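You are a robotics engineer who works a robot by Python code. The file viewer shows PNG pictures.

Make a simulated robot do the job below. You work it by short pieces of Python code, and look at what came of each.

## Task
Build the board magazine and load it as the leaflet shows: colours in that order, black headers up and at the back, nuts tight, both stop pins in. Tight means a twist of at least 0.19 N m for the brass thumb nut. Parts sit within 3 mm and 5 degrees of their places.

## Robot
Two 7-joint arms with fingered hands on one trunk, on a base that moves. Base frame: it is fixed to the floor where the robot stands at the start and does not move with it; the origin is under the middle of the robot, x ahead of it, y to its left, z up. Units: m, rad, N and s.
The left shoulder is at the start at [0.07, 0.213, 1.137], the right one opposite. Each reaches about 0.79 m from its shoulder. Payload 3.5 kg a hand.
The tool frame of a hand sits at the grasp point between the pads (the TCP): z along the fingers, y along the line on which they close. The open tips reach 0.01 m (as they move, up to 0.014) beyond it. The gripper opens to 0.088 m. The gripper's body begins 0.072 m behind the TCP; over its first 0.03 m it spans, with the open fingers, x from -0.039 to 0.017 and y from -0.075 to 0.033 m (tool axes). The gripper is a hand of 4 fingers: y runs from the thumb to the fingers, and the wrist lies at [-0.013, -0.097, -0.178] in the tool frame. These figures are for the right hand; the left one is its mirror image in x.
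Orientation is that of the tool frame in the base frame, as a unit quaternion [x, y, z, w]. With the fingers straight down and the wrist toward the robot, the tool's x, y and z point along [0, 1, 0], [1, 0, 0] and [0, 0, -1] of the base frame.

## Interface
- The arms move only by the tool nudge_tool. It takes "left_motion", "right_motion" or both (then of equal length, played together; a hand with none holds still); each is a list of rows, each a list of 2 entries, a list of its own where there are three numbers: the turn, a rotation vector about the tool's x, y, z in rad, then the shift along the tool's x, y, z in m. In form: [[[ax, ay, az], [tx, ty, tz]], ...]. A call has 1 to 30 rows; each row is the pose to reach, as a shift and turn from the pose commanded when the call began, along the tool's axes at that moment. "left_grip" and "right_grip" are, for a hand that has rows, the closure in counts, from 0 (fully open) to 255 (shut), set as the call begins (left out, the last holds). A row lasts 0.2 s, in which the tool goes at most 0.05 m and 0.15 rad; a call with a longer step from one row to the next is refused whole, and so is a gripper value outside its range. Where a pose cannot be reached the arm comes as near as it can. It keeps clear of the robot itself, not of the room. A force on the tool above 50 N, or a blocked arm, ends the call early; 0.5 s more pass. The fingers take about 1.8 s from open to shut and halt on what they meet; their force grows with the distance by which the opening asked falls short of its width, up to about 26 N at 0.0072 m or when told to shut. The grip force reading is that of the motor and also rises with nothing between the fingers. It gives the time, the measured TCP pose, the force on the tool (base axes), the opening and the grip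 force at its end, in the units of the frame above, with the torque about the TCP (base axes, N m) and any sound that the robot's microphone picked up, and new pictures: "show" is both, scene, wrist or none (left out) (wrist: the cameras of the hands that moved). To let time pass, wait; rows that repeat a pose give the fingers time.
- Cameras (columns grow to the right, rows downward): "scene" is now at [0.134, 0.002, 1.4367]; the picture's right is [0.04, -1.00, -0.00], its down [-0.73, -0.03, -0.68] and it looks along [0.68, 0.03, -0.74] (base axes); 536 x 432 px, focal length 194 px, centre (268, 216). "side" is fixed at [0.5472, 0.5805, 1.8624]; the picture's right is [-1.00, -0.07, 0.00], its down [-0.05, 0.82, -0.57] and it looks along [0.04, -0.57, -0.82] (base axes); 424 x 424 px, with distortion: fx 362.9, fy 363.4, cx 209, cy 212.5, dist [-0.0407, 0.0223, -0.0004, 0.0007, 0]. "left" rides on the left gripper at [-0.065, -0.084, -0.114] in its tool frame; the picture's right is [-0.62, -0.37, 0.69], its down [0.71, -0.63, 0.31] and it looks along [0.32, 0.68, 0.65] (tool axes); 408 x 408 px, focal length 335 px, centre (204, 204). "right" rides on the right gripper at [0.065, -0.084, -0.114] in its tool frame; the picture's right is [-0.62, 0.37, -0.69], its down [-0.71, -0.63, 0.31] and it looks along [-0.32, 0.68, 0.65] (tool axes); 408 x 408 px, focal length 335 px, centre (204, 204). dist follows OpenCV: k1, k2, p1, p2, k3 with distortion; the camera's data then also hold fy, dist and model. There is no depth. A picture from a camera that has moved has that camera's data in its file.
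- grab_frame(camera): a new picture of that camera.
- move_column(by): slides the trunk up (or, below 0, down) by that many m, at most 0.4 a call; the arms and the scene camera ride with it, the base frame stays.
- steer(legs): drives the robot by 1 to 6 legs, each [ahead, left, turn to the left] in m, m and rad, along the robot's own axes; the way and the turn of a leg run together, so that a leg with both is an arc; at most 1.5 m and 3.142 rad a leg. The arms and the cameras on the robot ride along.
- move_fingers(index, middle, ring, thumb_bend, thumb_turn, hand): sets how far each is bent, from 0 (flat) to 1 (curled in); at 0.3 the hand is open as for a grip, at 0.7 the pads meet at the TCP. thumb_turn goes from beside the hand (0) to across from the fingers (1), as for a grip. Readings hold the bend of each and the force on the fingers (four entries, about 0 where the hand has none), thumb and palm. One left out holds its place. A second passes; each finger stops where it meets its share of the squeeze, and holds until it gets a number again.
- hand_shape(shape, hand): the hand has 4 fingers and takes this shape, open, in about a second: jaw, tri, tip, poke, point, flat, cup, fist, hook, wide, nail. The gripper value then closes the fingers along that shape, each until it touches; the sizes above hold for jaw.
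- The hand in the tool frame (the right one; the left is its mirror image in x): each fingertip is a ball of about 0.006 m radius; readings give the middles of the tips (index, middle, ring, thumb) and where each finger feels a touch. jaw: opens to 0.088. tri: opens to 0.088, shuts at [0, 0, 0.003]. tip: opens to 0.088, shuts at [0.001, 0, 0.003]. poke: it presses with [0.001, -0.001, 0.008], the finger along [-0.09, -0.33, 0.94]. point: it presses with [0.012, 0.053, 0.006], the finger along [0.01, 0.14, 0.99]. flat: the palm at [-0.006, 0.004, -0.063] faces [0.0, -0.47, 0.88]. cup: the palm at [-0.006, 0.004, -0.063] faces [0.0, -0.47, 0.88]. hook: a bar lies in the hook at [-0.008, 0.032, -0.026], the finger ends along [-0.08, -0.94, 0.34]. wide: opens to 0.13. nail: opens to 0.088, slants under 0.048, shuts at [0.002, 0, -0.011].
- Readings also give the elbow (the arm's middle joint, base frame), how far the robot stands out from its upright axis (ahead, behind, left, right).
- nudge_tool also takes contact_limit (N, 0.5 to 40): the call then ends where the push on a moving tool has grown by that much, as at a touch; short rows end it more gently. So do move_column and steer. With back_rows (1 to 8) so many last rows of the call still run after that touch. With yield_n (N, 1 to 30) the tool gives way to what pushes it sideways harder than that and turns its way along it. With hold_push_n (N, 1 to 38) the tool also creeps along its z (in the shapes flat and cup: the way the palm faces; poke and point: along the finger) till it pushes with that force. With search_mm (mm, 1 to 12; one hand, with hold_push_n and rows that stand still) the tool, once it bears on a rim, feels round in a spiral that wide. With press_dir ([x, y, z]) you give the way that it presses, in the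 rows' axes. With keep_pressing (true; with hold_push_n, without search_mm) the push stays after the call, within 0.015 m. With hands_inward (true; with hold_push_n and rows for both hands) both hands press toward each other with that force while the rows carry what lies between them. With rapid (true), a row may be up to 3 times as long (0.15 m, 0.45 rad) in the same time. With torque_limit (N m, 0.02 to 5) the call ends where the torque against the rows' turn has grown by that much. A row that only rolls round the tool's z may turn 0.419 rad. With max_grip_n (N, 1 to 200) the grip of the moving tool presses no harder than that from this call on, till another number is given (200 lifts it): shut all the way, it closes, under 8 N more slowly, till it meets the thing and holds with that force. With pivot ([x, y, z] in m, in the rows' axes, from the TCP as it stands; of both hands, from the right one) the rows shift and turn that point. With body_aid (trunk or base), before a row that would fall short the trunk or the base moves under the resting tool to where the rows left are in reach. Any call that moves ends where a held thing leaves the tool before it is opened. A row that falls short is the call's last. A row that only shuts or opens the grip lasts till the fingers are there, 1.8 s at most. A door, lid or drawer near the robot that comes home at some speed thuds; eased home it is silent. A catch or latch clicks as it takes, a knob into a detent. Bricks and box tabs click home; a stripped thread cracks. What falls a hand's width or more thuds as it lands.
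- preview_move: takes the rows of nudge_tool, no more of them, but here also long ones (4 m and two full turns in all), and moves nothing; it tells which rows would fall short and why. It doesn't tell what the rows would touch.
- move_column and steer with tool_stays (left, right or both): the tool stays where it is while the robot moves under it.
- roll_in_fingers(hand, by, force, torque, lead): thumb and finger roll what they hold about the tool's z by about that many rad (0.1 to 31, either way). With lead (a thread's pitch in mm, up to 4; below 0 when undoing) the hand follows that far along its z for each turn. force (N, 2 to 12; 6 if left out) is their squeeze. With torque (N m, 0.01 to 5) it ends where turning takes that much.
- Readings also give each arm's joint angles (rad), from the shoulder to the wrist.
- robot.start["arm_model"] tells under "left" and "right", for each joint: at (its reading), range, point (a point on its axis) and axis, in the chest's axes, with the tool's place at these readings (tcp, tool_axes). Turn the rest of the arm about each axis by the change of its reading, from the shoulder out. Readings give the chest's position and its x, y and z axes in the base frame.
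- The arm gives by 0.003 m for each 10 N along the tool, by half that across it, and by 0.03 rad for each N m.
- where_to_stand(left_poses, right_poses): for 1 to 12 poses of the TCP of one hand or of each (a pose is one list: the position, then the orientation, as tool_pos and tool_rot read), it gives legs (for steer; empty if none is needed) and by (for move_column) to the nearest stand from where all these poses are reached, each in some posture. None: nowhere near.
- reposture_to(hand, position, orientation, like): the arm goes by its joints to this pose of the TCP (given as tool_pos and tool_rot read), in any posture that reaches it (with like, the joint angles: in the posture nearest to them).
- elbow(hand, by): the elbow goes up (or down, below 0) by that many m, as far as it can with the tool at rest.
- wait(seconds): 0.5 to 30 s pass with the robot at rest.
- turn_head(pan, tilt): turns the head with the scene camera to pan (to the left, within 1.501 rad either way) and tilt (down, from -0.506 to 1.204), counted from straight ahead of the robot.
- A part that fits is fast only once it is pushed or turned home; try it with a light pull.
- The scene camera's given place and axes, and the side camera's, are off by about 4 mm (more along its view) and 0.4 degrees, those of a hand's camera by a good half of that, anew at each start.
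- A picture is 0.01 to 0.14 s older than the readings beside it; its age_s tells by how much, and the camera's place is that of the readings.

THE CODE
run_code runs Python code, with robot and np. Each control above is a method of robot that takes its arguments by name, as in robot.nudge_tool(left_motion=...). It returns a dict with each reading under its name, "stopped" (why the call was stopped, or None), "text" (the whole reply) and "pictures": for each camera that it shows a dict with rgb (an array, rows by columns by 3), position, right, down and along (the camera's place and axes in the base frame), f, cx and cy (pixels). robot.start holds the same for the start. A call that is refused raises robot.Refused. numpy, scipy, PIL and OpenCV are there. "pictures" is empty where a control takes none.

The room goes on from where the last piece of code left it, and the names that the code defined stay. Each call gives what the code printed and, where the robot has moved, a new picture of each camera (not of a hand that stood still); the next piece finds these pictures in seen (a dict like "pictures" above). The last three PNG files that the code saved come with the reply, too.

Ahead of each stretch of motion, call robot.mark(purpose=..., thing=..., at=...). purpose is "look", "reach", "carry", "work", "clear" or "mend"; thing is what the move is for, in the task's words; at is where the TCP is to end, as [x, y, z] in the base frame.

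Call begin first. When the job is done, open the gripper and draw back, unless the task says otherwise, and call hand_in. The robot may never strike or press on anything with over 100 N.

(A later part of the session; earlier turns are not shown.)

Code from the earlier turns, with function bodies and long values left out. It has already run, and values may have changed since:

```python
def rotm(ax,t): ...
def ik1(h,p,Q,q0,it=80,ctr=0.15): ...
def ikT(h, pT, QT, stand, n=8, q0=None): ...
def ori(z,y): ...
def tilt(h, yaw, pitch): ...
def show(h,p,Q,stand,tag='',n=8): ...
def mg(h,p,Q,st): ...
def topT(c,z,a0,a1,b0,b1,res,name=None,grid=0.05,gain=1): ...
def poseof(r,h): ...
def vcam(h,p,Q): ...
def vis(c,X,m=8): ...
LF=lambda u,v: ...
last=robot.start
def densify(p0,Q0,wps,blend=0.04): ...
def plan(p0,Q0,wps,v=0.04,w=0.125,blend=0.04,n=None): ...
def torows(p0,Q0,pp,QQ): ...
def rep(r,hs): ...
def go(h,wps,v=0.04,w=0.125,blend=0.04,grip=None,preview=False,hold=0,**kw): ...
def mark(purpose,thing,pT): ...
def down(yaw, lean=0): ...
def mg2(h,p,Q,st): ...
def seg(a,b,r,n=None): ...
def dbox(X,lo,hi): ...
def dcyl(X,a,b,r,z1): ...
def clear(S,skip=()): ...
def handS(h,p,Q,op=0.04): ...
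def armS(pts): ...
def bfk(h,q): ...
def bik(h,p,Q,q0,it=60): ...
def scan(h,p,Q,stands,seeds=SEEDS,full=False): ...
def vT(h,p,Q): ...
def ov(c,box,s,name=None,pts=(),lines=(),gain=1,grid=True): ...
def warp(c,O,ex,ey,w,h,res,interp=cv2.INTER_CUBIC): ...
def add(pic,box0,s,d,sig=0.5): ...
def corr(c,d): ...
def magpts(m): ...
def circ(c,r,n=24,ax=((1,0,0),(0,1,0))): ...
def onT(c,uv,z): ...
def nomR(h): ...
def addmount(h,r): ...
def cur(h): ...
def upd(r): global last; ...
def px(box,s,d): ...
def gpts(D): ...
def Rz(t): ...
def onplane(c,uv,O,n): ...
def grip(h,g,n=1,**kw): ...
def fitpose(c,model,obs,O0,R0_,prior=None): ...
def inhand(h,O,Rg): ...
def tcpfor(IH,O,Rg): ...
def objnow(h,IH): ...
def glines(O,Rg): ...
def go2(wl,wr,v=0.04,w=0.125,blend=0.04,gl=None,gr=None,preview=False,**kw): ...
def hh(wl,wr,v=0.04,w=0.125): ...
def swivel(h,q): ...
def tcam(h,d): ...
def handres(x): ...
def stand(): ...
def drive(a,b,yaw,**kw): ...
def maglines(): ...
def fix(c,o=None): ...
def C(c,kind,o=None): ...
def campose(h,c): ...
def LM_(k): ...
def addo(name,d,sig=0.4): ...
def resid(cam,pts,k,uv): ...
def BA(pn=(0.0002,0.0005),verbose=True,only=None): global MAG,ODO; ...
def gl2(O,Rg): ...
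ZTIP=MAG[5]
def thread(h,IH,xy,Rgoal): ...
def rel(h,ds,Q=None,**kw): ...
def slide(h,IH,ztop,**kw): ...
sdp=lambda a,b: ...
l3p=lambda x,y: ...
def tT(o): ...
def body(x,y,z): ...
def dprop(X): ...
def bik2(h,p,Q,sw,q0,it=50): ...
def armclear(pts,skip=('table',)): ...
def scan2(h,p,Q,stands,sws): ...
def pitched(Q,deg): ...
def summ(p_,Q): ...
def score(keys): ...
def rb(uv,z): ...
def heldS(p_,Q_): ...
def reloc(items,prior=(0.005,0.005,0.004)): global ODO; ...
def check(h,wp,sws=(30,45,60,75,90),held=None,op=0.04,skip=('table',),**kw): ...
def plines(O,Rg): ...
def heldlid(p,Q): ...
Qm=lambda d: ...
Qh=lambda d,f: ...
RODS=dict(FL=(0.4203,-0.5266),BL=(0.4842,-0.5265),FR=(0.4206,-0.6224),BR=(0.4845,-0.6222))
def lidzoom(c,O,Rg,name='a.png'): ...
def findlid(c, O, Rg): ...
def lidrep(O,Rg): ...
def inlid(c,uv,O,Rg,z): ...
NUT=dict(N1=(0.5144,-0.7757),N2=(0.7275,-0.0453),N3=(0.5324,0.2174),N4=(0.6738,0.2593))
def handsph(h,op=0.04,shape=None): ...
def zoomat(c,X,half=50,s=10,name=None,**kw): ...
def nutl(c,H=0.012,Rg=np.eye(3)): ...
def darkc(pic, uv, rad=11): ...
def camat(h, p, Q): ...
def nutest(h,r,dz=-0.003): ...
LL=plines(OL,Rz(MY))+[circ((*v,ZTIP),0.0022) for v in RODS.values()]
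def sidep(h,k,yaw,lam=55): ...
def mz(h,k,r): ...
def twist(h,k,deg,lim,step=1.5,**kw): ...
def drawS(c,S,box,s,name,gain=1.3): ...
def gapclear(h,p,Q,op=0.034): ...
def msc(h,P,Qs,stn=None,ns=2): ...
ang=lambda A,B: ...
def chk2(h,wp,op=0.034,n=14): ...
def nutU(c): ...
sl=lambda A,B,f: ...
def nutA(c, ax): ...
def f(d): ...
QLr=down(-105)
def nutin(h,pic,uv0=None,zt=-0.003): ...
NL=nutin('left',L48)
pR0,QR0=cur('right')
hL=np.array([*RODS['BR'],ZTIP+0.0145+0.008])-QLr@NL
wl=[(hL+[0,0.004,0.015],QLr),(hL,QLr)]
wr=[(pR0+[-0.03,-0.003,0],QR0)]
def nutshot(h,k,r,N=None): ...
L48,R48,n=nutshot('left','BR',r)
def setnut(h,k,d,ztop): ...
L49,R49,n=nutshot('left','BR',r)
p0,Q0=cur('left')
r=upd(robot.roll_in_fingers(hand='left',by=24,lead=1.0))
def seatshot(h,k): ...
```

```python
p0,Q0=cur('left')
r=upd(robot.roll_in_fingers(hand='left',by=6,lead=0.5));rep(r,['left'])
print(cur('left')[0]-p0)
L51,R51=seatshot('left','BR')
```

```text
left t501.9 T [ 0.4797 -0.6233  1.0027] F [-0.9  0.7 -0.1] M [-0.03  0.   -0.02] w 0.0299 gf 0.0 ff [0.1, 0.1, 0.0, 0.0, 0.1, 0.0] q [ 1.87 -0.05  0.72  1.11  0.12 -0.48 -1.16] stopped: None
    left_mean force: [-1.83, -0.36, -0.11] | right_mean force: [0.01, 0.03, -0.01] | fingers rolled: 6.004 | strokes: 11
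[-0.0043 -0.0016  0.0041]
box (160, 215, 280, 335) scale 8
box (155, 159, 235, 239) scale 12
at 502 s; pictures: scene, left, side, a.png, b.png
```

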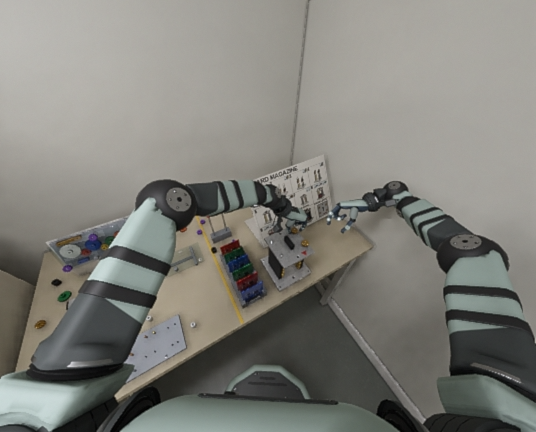

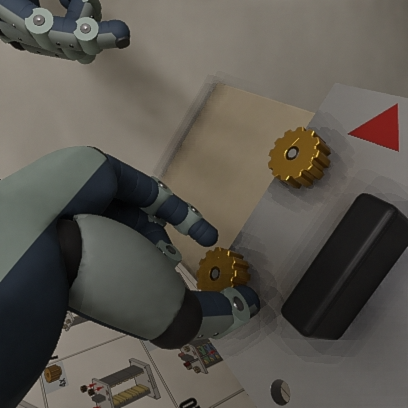

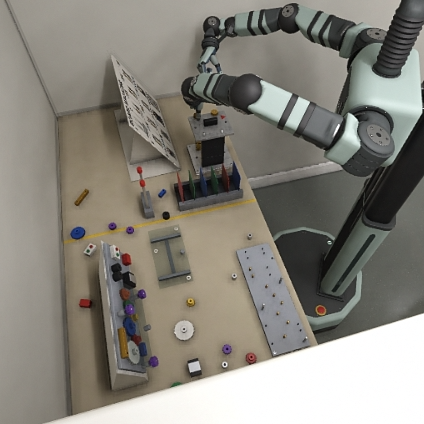

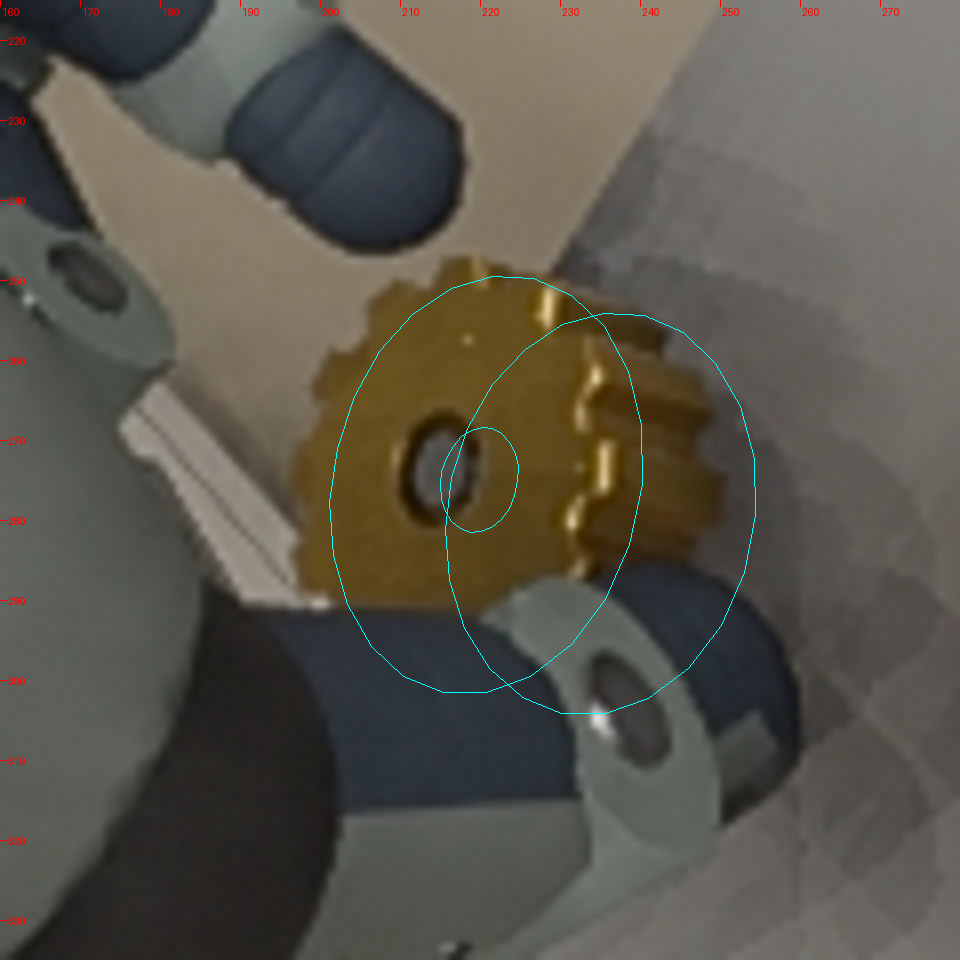

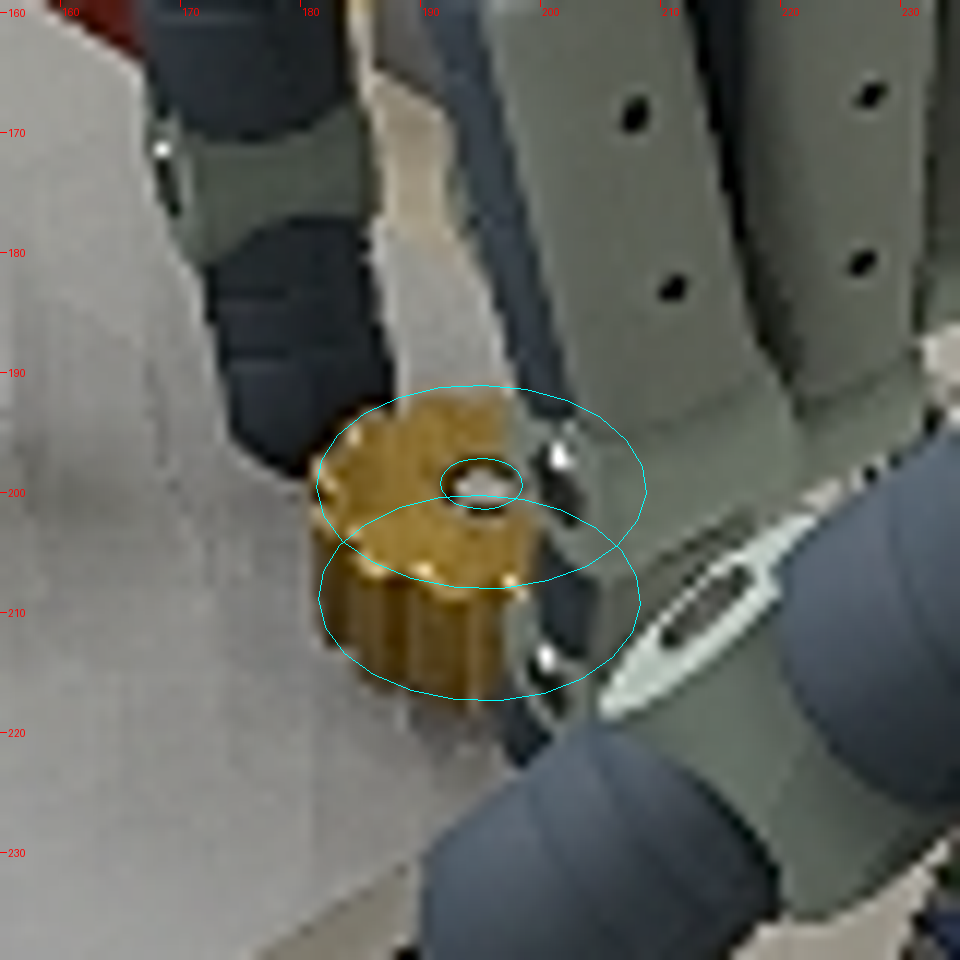

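```python
cs=C(robot.grab_frame(camera='side')['pictures']['side'],'side')
print('red gear',onT(cs,np.array((602,858))/2.4,0.835),'white',onT(cs,np.array((539,874))/2.4,0.83),'purple',onT(cs,np.array((544,837))/2.4,0.83),'green',onT(cs,np.array((424,925))/2.4,0.83),'box',onT(cs,np.array((467,880))/2.4,0.84))
def sidep(h,k,yaw,lam=64):
    Q=down(yaw,lam if h=='right' else -lam);return np.array([*RODS[k],0.9975])-Q@np.array([0,0,0.0027]),Q
print([(y,np.round(msc('right',sidep('right','BR',y)[0],[sidep('right','BR',y)[1]]),2)) for y in (20,15,10,0,-10,-20)])
pL0,QL0=cur('left')
QN=down(15)
wl=[(pL0+[0,0.003,0.035],QL0),((0.52,-0.50,1.06),down(-85)),((0.60,-0.22,1.0),down(-45)),((0.57,0.12,0.94),down(0)),((*NUT['N3'],0.875),QN)]
pS,QS=sidep('right','BR',10);pre=pS-QS[:,2]*0.028
wr=[((0.40,-0.70,1.05),sl(cur('right')[1],QS,0.5)),(pre+[-0.02,-0.02,0.01],QS),(pre,QS)]
check('left',wl);chk2('right',wr);print(hh(wl,wr));go2(wl,wr,preview=True)
```

```text
red gear [0.5381 0.1777 0.835 ] white [0.6114 0.1746 0.83  ] purple [0.5943 0.1372 0.83  ] green [0.748  0.1931 0.83  ] box [0.6915 0.1619 0.84  ]
[(20, array([-1.])), (15, array([-1.])), (10, array([0.08])), (0, array([0.53])), (-10, array([0.8])), (-20, array([1.]))]
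[ 0.48  -0.623  1.022] 12 rodBR [0.3  0.4  0.44 0.42 0.25] [123. 123. 123. 123. 123.] 
[ 0.499 -0.566  1.049] 34 rodBL [0.47 0.6  0.68 0.54 0.32] [151. 151. 151. 151. 151.] 
[ 0.522 -0.492  1.056] 50 rodBL [0.65 0.81 0.83 0.56 0.33] [183. 183. 183. 183. 183.] 
[ 0.544 -0.418  1.042] 85 lid [0.63 0.64 0.66 0.59 0.34] [255. 255. 255. 255. 255.] 
[ 0.565 -0.344  1.027] 89 rack [0.51 0.51 0.53 0.55 0.36] [261. 261. 261. 261. 261.] 
[ 0.586 -0.27   1.011] 100 rack [0.45 0.46 0.47 0.48 0.38] [279. 267. 232. 215. 215.] 
[ 0.597 -0.195  0.996] 156 rack [ 0.4   0.36  0.42  0.44 -1.  ] [270. 221. 186. 168. 167.] 
[ 0.591 -0.118  0.982] 163 sample [ 0.23  0.04 -1.    0.4  -1.  ] [225. 177. 187. 127. 114.] 
[ 0.584 -0.041  0.968] 172 sample [-1.   -1.   -1.    0.41 -1.  ] [186. 216. 149. 101. 200.] 
[0.577 0.036 0.955] 176 sample [-1.   -1.    0.48  0.49 -1.  ] [179. 177.  97.  89. 141.] 
[0.569 0.112 0.939] 170 cab [-1.   -1.    0.49  0.42 -1.  ] [125. 151.  89.  86. 133.] 
[0.548 0.177 0.902] 110 cab [-1.    0.52  0.43  0.33 -1.  ] [ 81.  93.  85.  88. 137.] 
[0.532 0.217 0.875] 68 cab [-1.    0.52  0.4  -1.   -1.  ] [ 59.  84.  82. 131. 139.] 
[0.532 0.217 0.875] 68 cab [-1.    0.52  0.4  -1.   -1.  ] [ 59.  84.  82. 131. 139.] 
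25 rows; every row is in reach
left fingertips at the last pose, as now bent (base frame): [[0.453, 0.39, 0.871], [0.43, 0.383, 0.914], [0.419, 0.393, 0.921], [0.419, 0.367, 0.872]]
right [(92, 64), (88, 65), (84, 67), (79, 70), (74, 66), (68, 60), (61, 54), (54, 49), (47, 40), (41, 34), (33, 26), (25, 17), (18, 13), (15, 12)]
[0.048 0.063 0.1   0.137 0.175 0.212 0.249 0.286 0.323 0.359 0.395 0.431 0.466 0.498 0.523 0.548 0.574 0.599 0.625 0.651 0.676 0.698 0.717 0.734 0.744]
25 rows; right hand would fall short: row 22, 23, 24, 25 (row 22: the arm is stretched; short by 0.007 m and 0.0 rad; the last pose is in reach with the trunk moved by -0.05 m; with body_aid the robot looks for a place from which the rows are in reach)
left fingertips at the last pose, as now bent (base frame): [[0.453, 0.39, 0.871], [0.43, 0.383, 0.914], [0.419, 0.393, 0.921], [0.419, 0.367, 0.872]]
right fingertips at the last pose, as now bent (base frame): [[0.693, -0.443, 1.009], [0.689, -0.492, 1.021], [0.692, -0.505, 1.012], [0.65, -0.467, 1.009]]
at 502 s; pictures: scene, side
```

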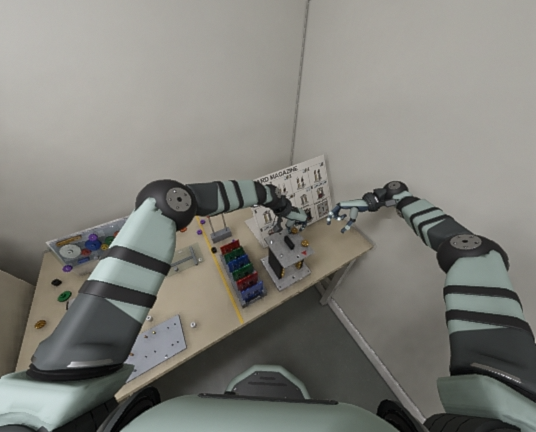

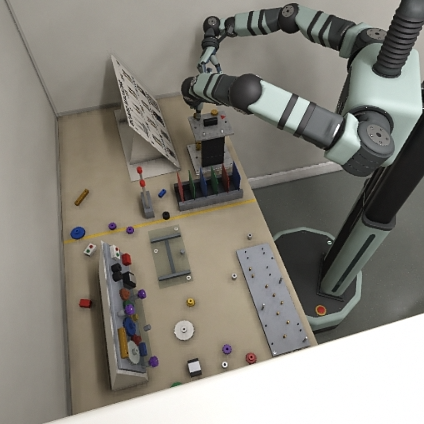

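```python
pS,QS=sidep('right','BR',-2,62);pre=pS+[0,-0.014,0.018]
wr=[((0.41,-0.70,1.05),sl(cur('right')[1],QS,0.7)),(pre+[-0.01,-0.025,0.012],QS),(pre,QS)]
print(hh(wl,wr));go2(wl,wr,preview=True)
pv=robot.preview_move(right_motion=torows(*cur('right'),[pre,pS],[QS,QS]))['text'];print(pv)
if pv.startswith('every'):
    mark('reach','brass thumb nut',wl[-1][0])
    r=go2(wl,wr,gl=153,blend=0.03)
    L52=robot.grab_frame(camera='left')['pictures']['left'];R52=robot.grab_frame(camera='right')['pictures']['right']
    t=np.array([*RODS['BR'],1.003])
    zoomat(C(R52,'right'),t,60,8,name='b.png',lines=nutl(t,0.0105)+LL,gain=1.3)
    t3=np.array([*NUT['N3'],0.836]);zoomat(C(L52,'left'),t3,60,8,name='a.png',lines=nutl(t3,0.0105),gain=1.3)
```

```text
[0.048 0.064 0.101 0.139 0.177 0.215 0.252 0.29  0.329 0.368 0.407 0.446 0.483 0.511 0.534 0.557 0.581 0.606 0.63  0.655 0.678 0.696 0.712 0.726 0.734]
25 rows; every row is in reach
left fingertips at the last pose, as now bent (base frame): [[0.453, 0.39, 0.871], [0.43, 0.383, 0.914], [0.419, 0.393, 0.921], [0.419, 0.367, 0.872]]
right fingertips at the last pose, as now bent (base frame): [[0.687, -0.439, 1.015], [0.673, -0.485, 1.029], [0.674, -0.499, 1.02], [0.64, -0.453, 1.015]]
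every row is in reach
right fingertips at the last pose, as now bent (base frame): [[0.683, -0.426, 0.997], [0.668, -0.472, 1.011], [0.669, -0.486, 1.002], [0.636, -0.44, 0.997]]
left t507.9 T [0.5348 0.2183 0.8744] F [ 0.2 -0.1  0. ] M [-0.   -0.01  0.02] w 0.0354 gf 0.0 ff [0.1, 0.0, 0.0, 0.0, 0.0, 0.1] q [ 2.59  1.22 -1.24  1.63 -0.61  0.31 -0.6 ] stopped: None
right t507.9 T [ 0.4864 -0.6385  1.0175] F [-0.6  0.6  0.1] M [0.03 0.01 0.  ] w 0.036 gf 0.1 ff [0.1, 0.1, 0.0, 0.0, 0.0, 0.0] q [ 1.48  0.56  0.94  0.96 -0.37 -0.9  -0.3 ] stopped: None
    left joints allow a turn about the tool's z of: [1.571, -1.571] | right joints allow a turn about the tool's z of: [1.745, -0.524]
     left err mm [1.5 1.9 0.2] deg [ 0.01 -0.07  0.13] elbow [0.3913 0.1177 1.3205]
     right err mm [ 1.   0.7 -0.1] deg [-0.15  0.34  0.02] elbow [ 0.1297 -0.7208  1.2225]
box (103, 226, 223, 346) scale 8
box (211, 219, 331, 339) scale 8
at 508 s; pictures: scene, right, left, side, b.png, a.png
```

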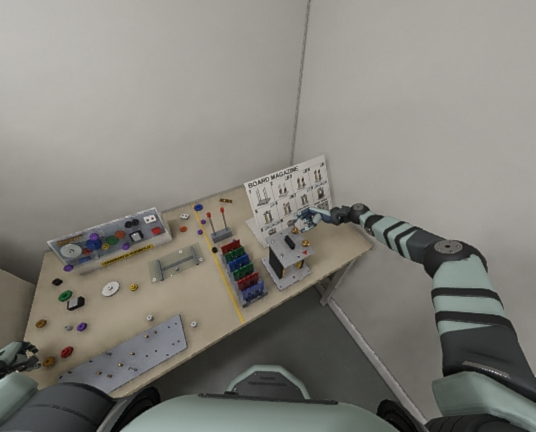

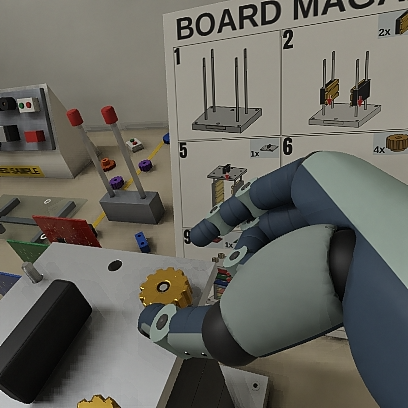

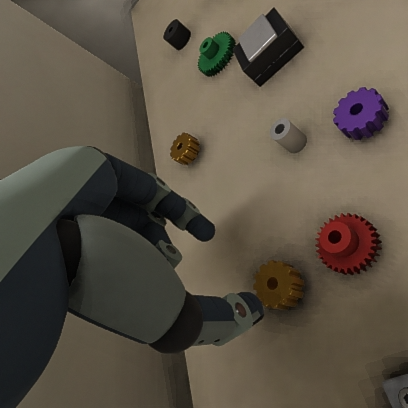

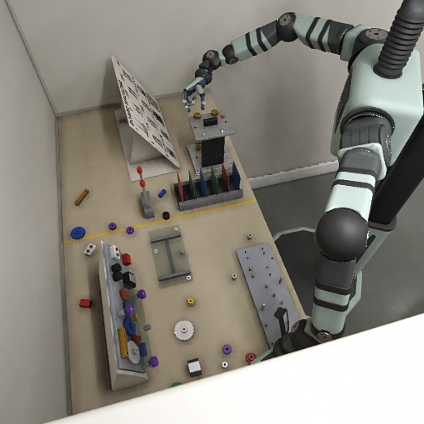

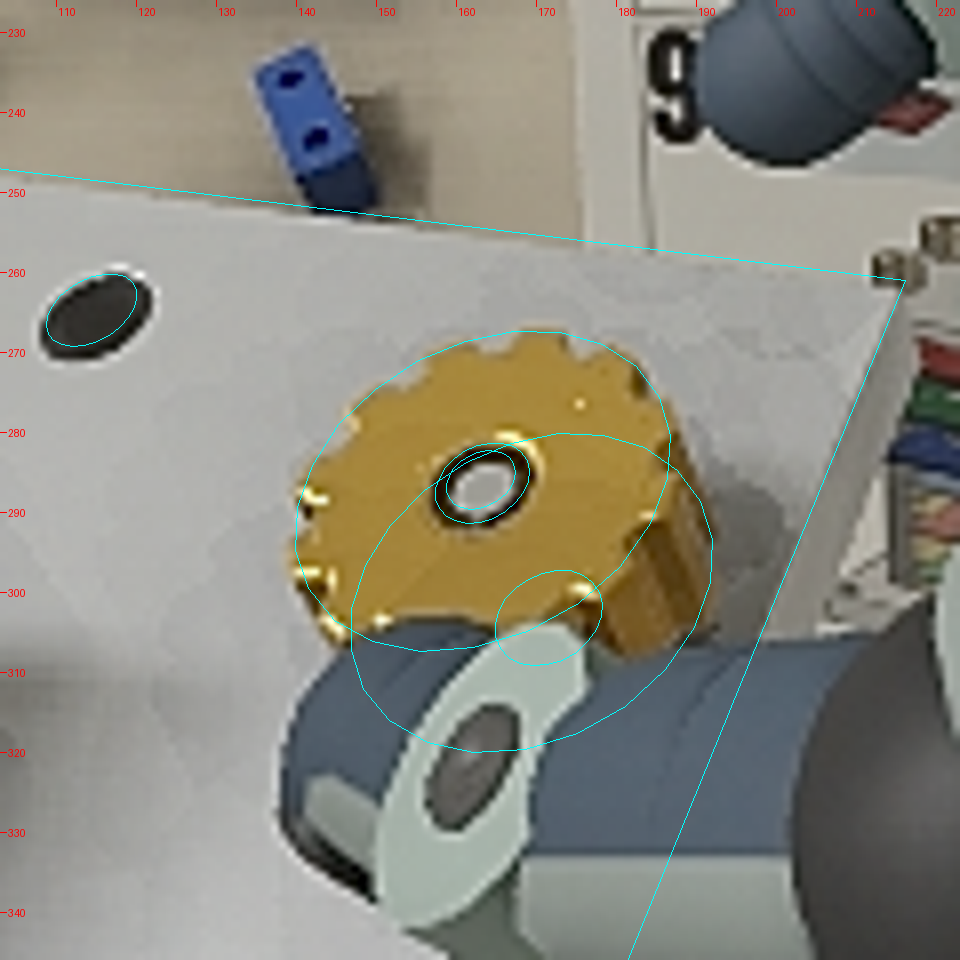

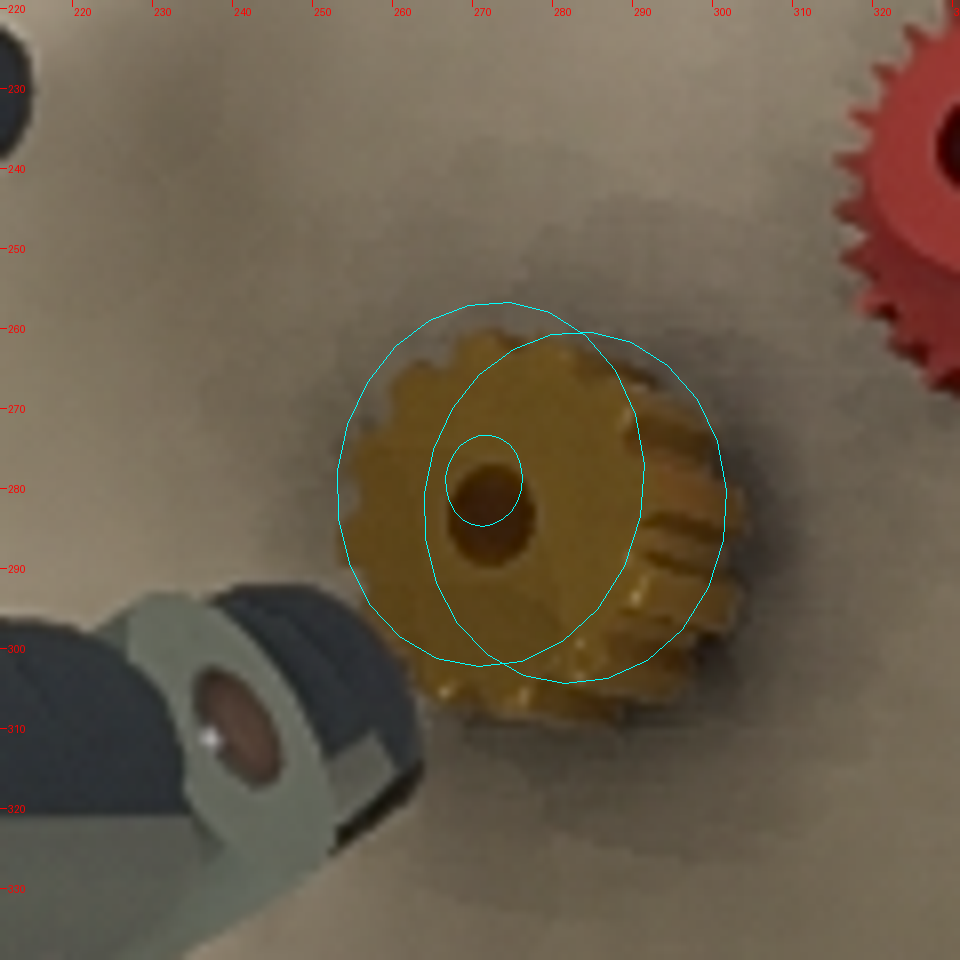

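```python
cL=C(L52,'left');n3=onT(cL,darkc(L52,(272.4,283.6),9),0.836);n4=onT(cL,darkc(L52,(180,147),5),0.836);print(n3,n4)
gL=np.r_[n3[:2],0.8335]
mark('reach','brass thumb nut',pS)
r=go2([(gL+[0,0,0.015],QN),(gL,QN)],[(pS+[0,-0.004,0.008],QS),(pS,QS)],v=0.009,blend=0.005)
def tipsT(h):
    p,Q=cur(h);t=np.array(last[h+'_fingertips']);return p+Q@t[0],p+Q@t[3]
L53=robot.grab_frame(camera='left')['pictures']['left'];R53=robot.grab_frame(camera='right')['pictures']['right']
tp=tipsT('right');print(tp,(tp[0]+tp[1])/2)
zoomat(C(R53,'right'),t,60,8,name='b.png',lines=nutl(t,0.0105)+LL,gain=1.3)
zoomat(C(L53,'left'),n3,60,8,name='a.png',lines=nutl(n3,0.0105),gain=1.3)
```

```text
[0.53   0.2177 0.836 ] [0.6705 0.2591 0.836 ]
left t509.8 T [0.5313 0.2173 0.833 ] F [-0.6  0.5  0.5] M [ 0.04 -0.01  0.01] w 0.0354 gf 0.0 ff [0.0, 0.0, 0.0, 0.0, 0.1, 0.1] q [ 2.58  1.36 -1.15  1.54 -0.54  0.32 -0.66] stopped: None
right t509.8 T [ 0.4844 -0.6256  0.9987] F [ 0.5 -0.4 -1.3] M [ 0.02 -0.05 -0.01] w 0.036 gf 0.0 ff [0.0, 0.1, 0.0, 0.0, 0.0, 0.0] q [ 1.45  0.55  0.94  0.97 -0.39 -0.86 -0.32] stopped: None
    left joints allow a turn about the tool's z of: [1.571, -1.571] | right joints allow a turn about the tool's z of: [1.745, -0.524]
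     left err mm [-0.4 -0.  -0.6] deg [0.14 0.01 0.07] elbow [0.3815 0.1313 1.2867]
     right err mm [ 1.  -0.6 -1.7] deg [-0.06 -0.26  0.13] elbow [ 0.1295 -0.7153  1.2133]
(array([ 0.5089, -0.6233,  0.9956]), array([ 0.4606, -0.6217,  0.9957])) [ 0.4848 -0.6225  0.9956]
box (115, 203, 235, 323) scale 8
box (155, 202, 275, 322) scale 8
at 510 s; pictures: scene, right, left, side, b.png, a.png
```

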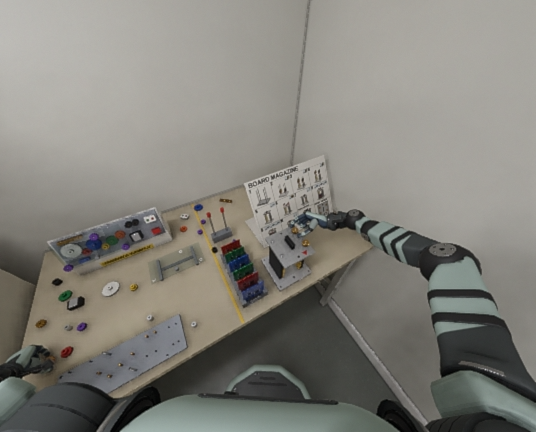

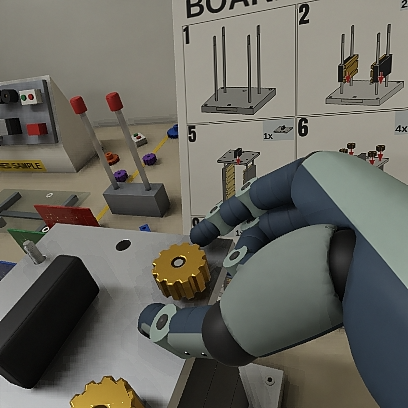

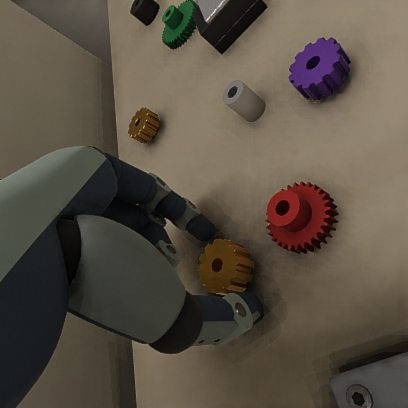

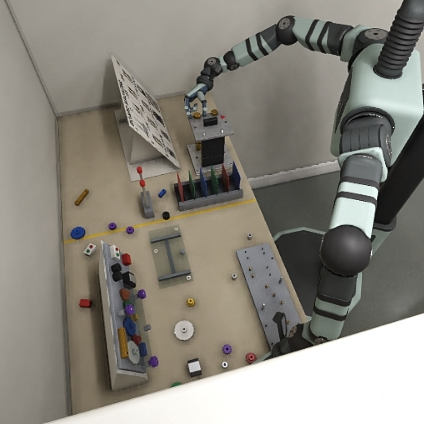

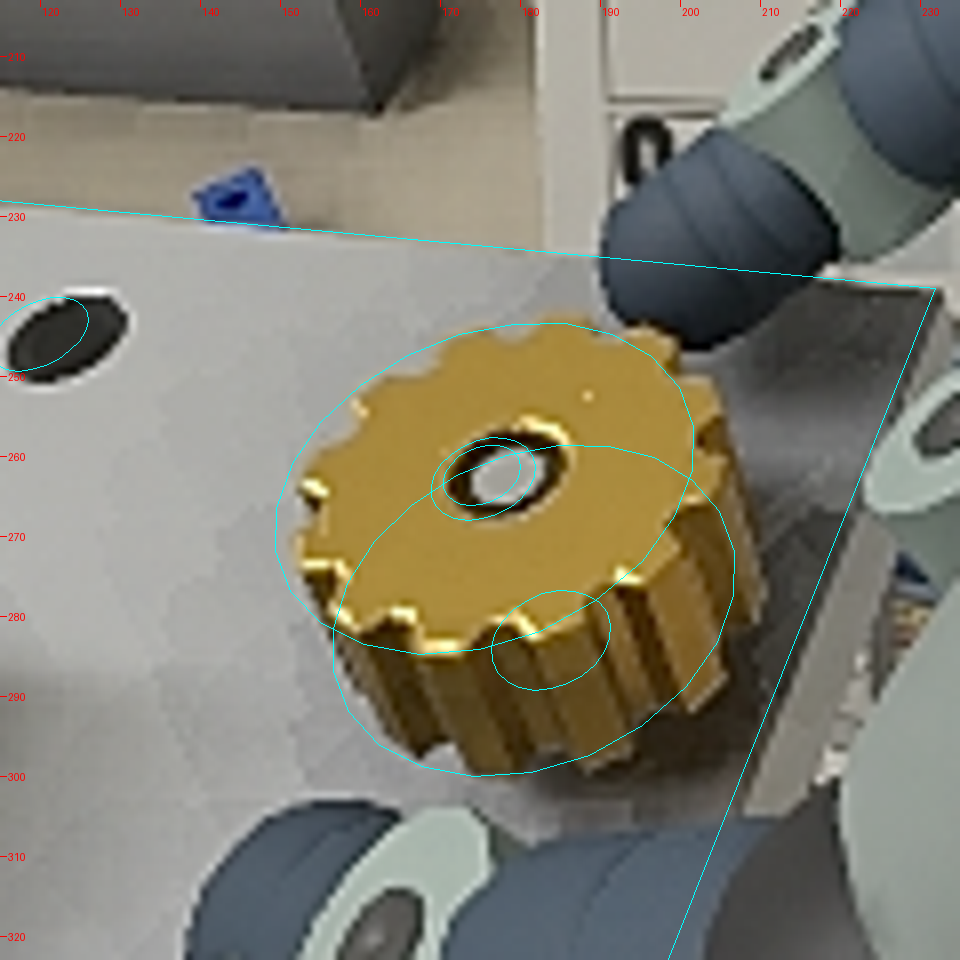

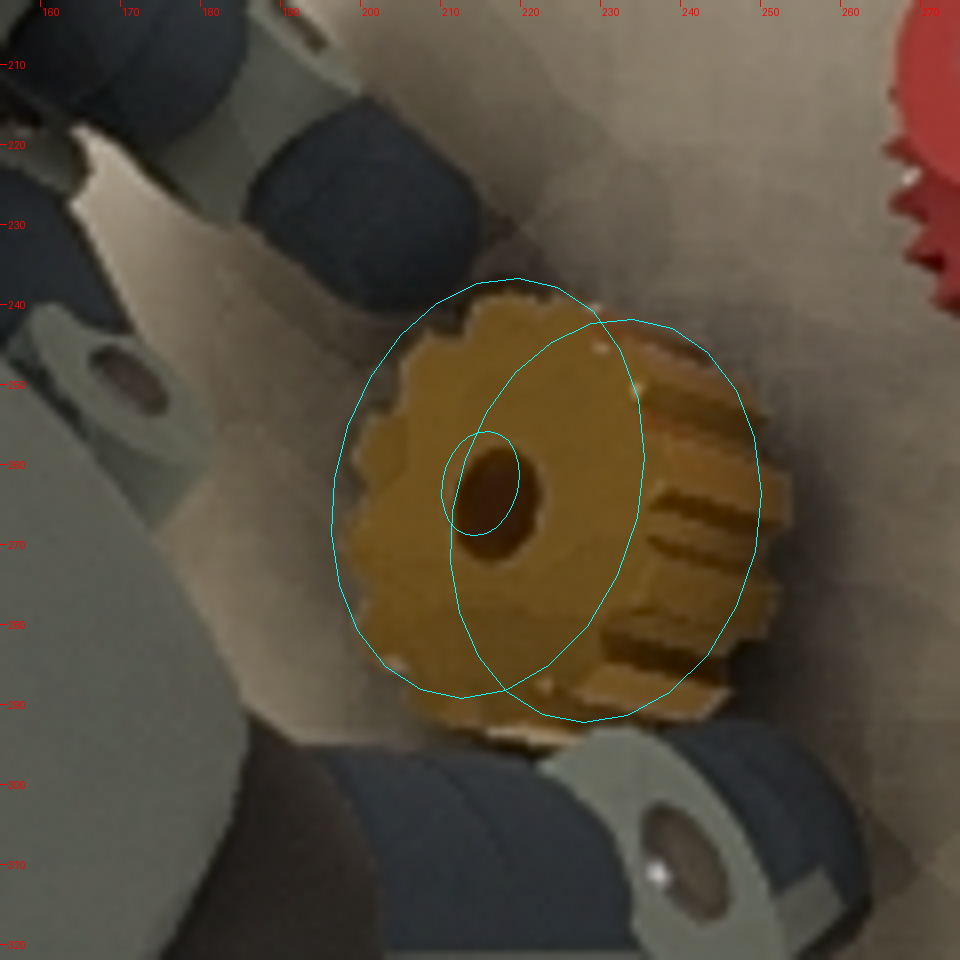

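```python
mark('work','brass thumb nut',pS)
r=rel('right',[(0.0003,0,0.0004)]*8,right_grip=255,max_grip_n=200)
m0=mz('right','BR',r);print('Mz',m0,r['right_fingertips'])
r=twist('right','BR',24,max(0.05,0.24-m0),step=1.2)
R54=robot.grab_frame(camera='right')['pictures']['right']
zoomat(C(R54,'right'),t,60,8,name='b.png',gain=1.3)
```

```text
right t512.3 T [ 0.4829 -0.6286  0.999 ] F [-1.2 -3.2 -0.2] M [ 0.02  0.   -0.01] w 0.0175 gf 25.9 ff [22.8, 0.0, 0.0, 0.1, 23.9, 0.0] q [ 1.45  0.55  0.93  0.97 -0.39 -0.86 -0.32] stopped: None
    left_mean force: [-0.06, -0.05, -0.01] | right_mean force: [-0.63, -2.71, 0.13] | right_touch: [[0.0009, 0.0136, 0.0029], -, -, [0.0, -0.011, 0.003]] | right joints allow a turn about the tool's z of: [1.745, -0.524]
Mz -0.016 [[0.0015, 0.0141, 0.0024], [-0.0069, -0.0012, -0.0499], [-0.0207, -0.004, -0.0543], [-0.0001, -0.0151, 0.0018]]
right t517.9 T [ 0.4811 -0.6276  0.9995] F [-3.  -3.1 -0.3] M [-0.03 -0.01  0.21] w 0.0176 gf 25.8 ff [23.0, 0.0, 0.1, 0.0, 27.3, 0.0] q [ 1.57  0.74  0.86  1.48 -0.33 -0.21 -0.33] stopped: None
    right_touch: [[0.0003, 0.0131, 0.0026], -, -, [0.0001, -0.0114, 0.0033]] | right joints allow a turn about the tool's z of: [2.269, -1.047]
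turned [ -0.2   0.2 -23.3] Mz 0.211 [[0.0001, 0.0151, 0.0036], [-0.0069, -0.0012, -0.0499], [-0.0219, -0.0036, -0.0546], [-0.0012, -0.0142, 0.0016]]
box (115, 202, 235, 322) scale 8
at 518 s; pictures: scene, right, side, b.png
```

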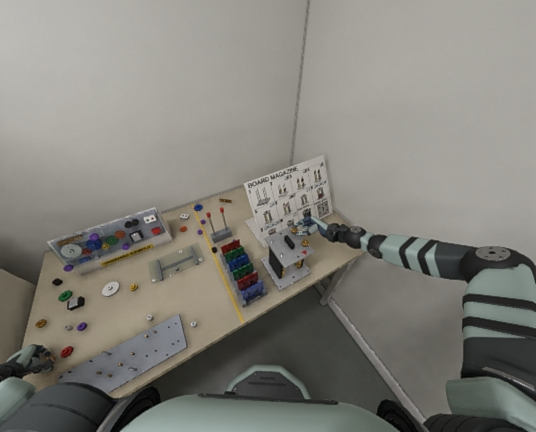

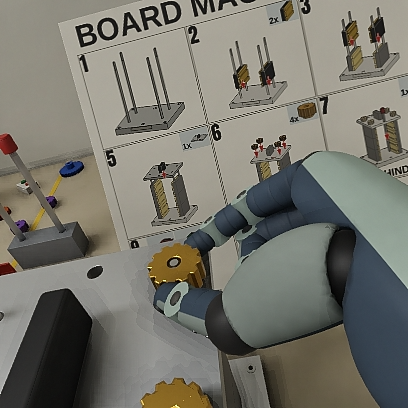

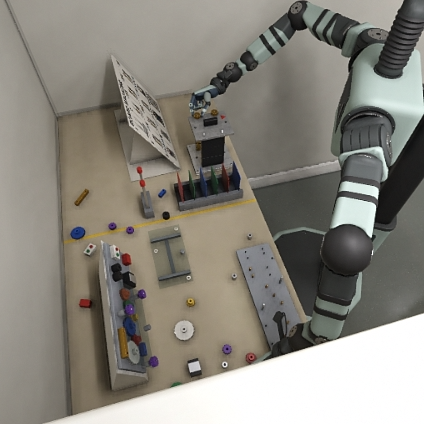

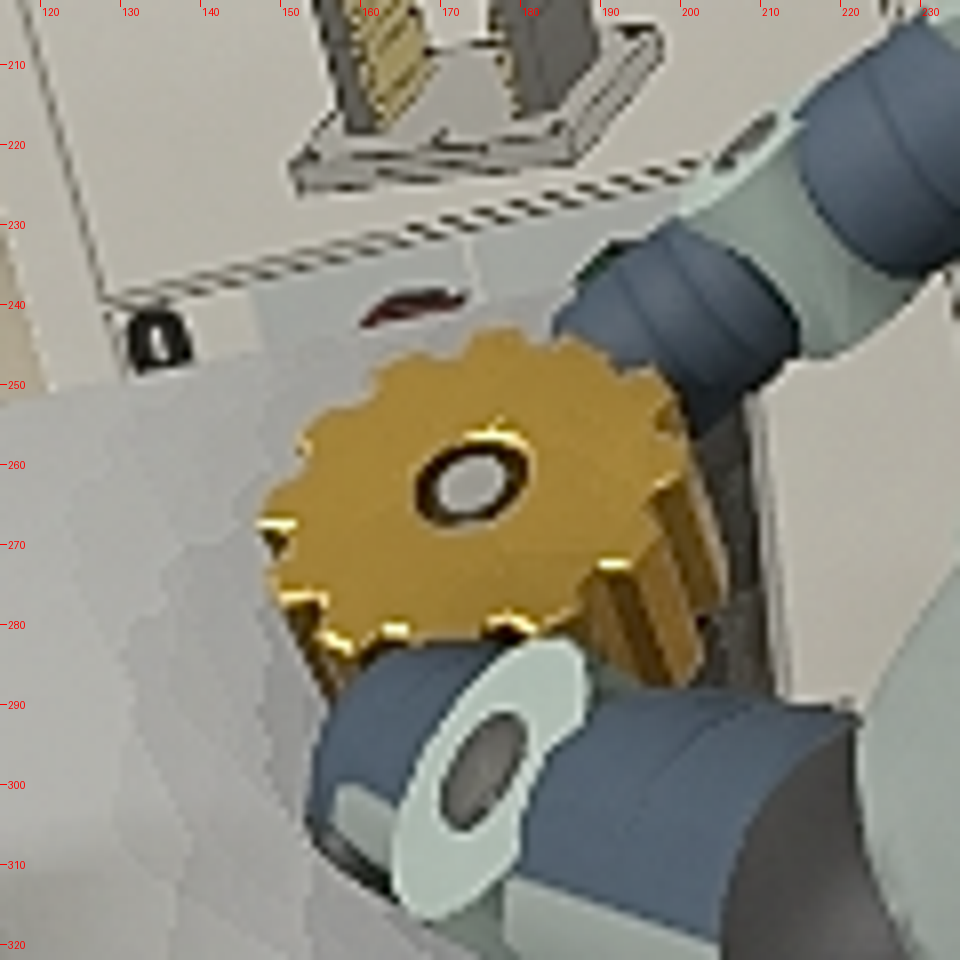

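```python
for i in range(3):
    r=twist('right','BR',3,0.2)
    m_=mz('right','BR',r)
    if m_>0.265 or r['stopped']: break
R54=robot.grab_frame(camera='right')['pictures']['right']
zoomat(C(R54,'right'),t,60,8,name='b.png',gain=1.3)
```

```text
right t518.6 T [ 0.4808 -0.6276  0.9995] F [-4.4 -3.5 -0.2] M [-0.03 -0.01  0.25] w 0.0177 gf 25.7 ff [23.2, 0.1, 0.0, 0.1, 28.0, 0.0] q [ 1.57  0.75  0.86  1.53 -0.33 -0.13 -0.33] stopped: None
    right_touch: [[-0.0001, 0.0134, 0.0028], -, -, [0.0, -0.0114, 0.0028]] | right joints allow a turn about the tool's z of: [2.269, -1.222]
turned [ 0.3 -0.1 -3.1] Mz 0.242 [[0.0001, 0.0151, 0.0036], [-0.0069, -0.0012, -0.0499], [-0.0219, -0.0036, -0.0546], [-0.0012, -0.0142, 0.0016]]
right t519.2 T [ 0.4788 -0.6317  0.9982] F [-6.8 -7.2  1. ] M [-0.01 -0.04  0.06] w 0.0175 gf 26.0 ff [20.1, 0.0, 0.1, 0.0, 22.5, 0.1] q [ 1.58  0.77  0.86  1.58 -0.33 -0.04 -0.33] stopped: None
    right_touch: [[0.001, 0.0087, 0.0024], -, -, [0.0012, -0.0095, 0.0027]] | right joints allow a turn about the tool's z of: [2.269, -1.222]
turned [-0.4 -0.  -3.5] Mz 0.034 [[0.0008, 0.0123, 0.0024], [-0.0069, -0.0012, -0.0499], [-0.0219, -0.0036, -0.0546], [0.0007, -0.0128, 0.0024]]
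right t519.9 T [ 0.4791 -0.6308  0.9977] F [-7.7 -7.7 -0.6] M [-0.02 -0.05  0.1 ] w 0.0172 gf 25.8 ff [20.7, 0.1, 0.0, 0.1, 23.5, 0.0] q [ 1.58  0.78  0.86  1.62 -0.32  0.04 -0.33] stopped: None
    right_touch: [[0.0009, 0.0092, 0.0023], -, -, [0.0008, -0.0095, 0.0031]] | right joints allow a turn about the tool's z of: [2.443, -1.571]
turned [ 0.2  0.2 -3.1] Mz 0.081 [[0.0008, 0.0123, 0.0024], [-0.0069, -0.0012, -0.0499], [-0.0219, -0.0036, -0.0546], [0.0008, -0.0134, 0.0008]]
box (104, 200, 224, 320) scale 8
at 520 s; pictures: scene, right, side, b.png
```

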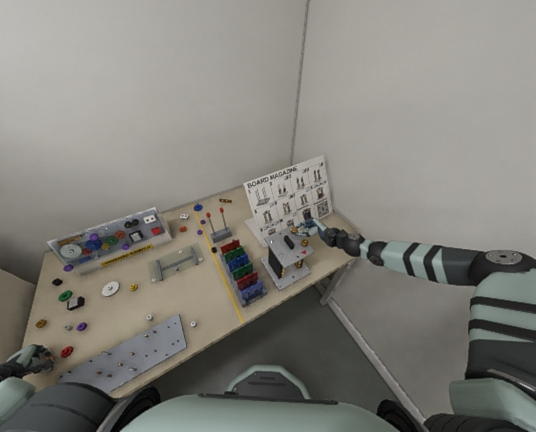

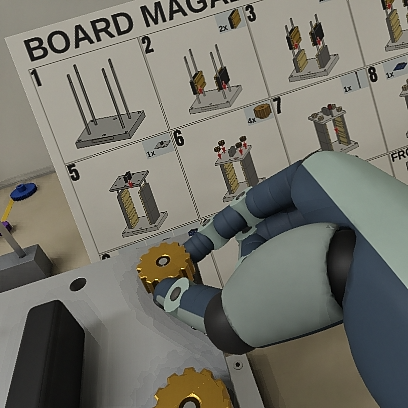

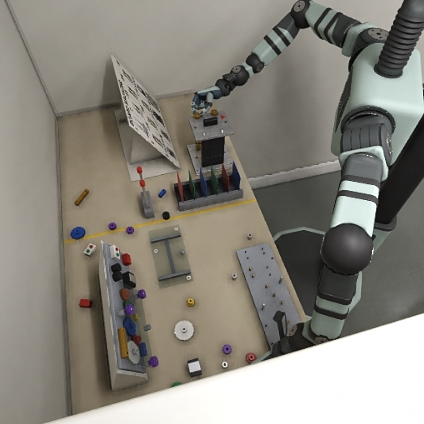

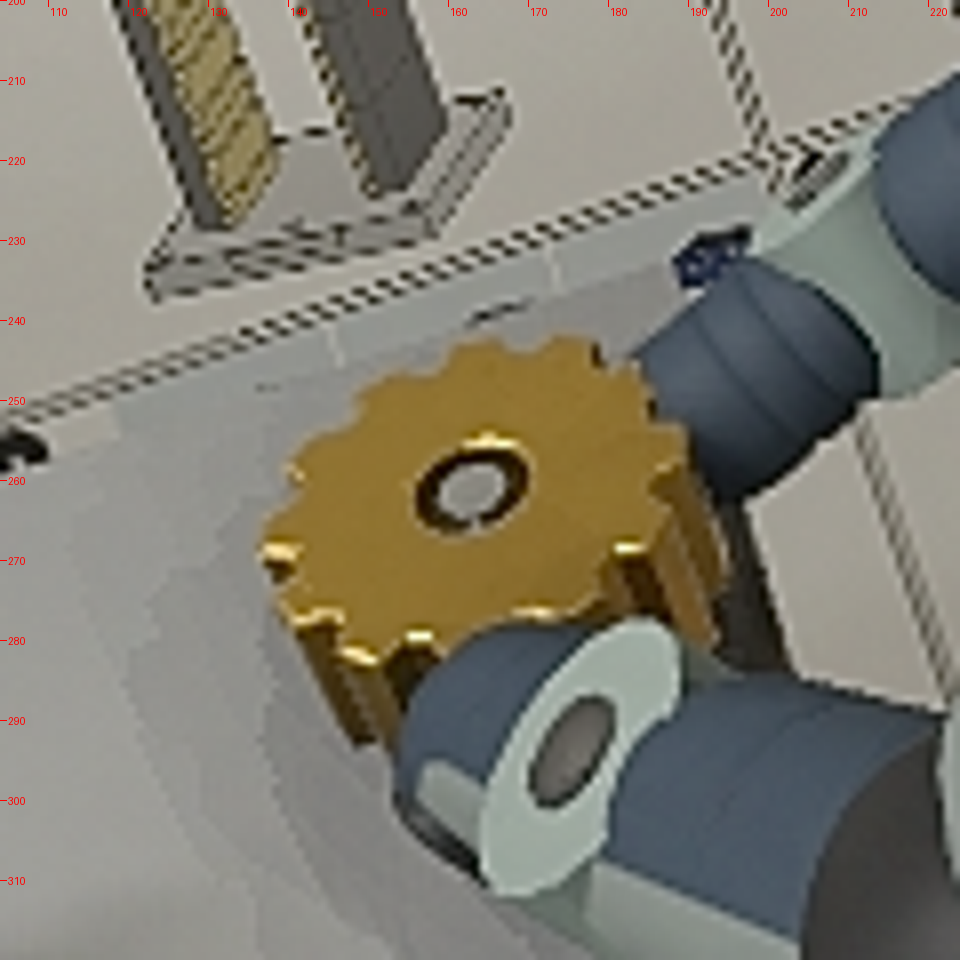

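```python
mark('work','brass thumb nut',pS)
r=grip('right',158,n=1)
pS,QS=sidep('right','BR',-6,62);pS=pS+QS[:,2]*0.0008+[0,0,-0.0003]
r=go('right',[(pS,QS)],v=0.004,w=0.1)
R55=robot.grab_frame(camera='right')['pictures']['right']
zoomat(C(R55,'right'),t,60,8,name='b.png',lines=nutl(t,0.0105),gain=1.3);print(tipsT('right'))
```

```text
right t521.6 T [ 0.4799 -0.6304  0.9994] F [ 0.2 -0.4  0.1] M [-0.03  0.01  0.01] w 0.0356 gf 0.0 ff [0.1, 0.0, 0.1, 0.1, 0.0, 0.0] q [ 1.58  0.78  0.86  1.62 -0.32  0.04 -0.33] stopped: None
    left_mean force: [0.25, -0.03, 0.21] | right_mean force: [-1.74, -3.76, -0.2] | right joints allow a turn about the tool's z of: [2.443, -1.571]
    tips [[-0.0004, 0.0228, 0.0033], [-0.008, -0.0043, -0.0397], [-0.0212, -0.0051, -0.0475], [0.0002, -0.0247, 0.0022]]
right t523.2 T [ 0.4886 -0.6201  0.9997] F [0.9 0.2 0.7] M [ 0.03 -0.02 -0.01] w 0.0354 gf 0.2 ff [0.0, 0.0, 0.1, 0.1, 0.1, 0.0] q [ 1.49  0.57  0.88  1.08 -0.41 -0.72 -0.3 ] stopped: None
    right joints allow a turn about the tool's z of: [1.92, -0.524]
    err mm [2.8 4.7 1.7] deg [-0.08 -0.36  0.27]
box (128, 211, 248, 331) scale 8
(array([ 0.5101, -0.6188,  0.998 ]), array([ 0.4628, -0.6147,  0.9987]))
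at 523 s; pictures: scene, right, side, b.png
```

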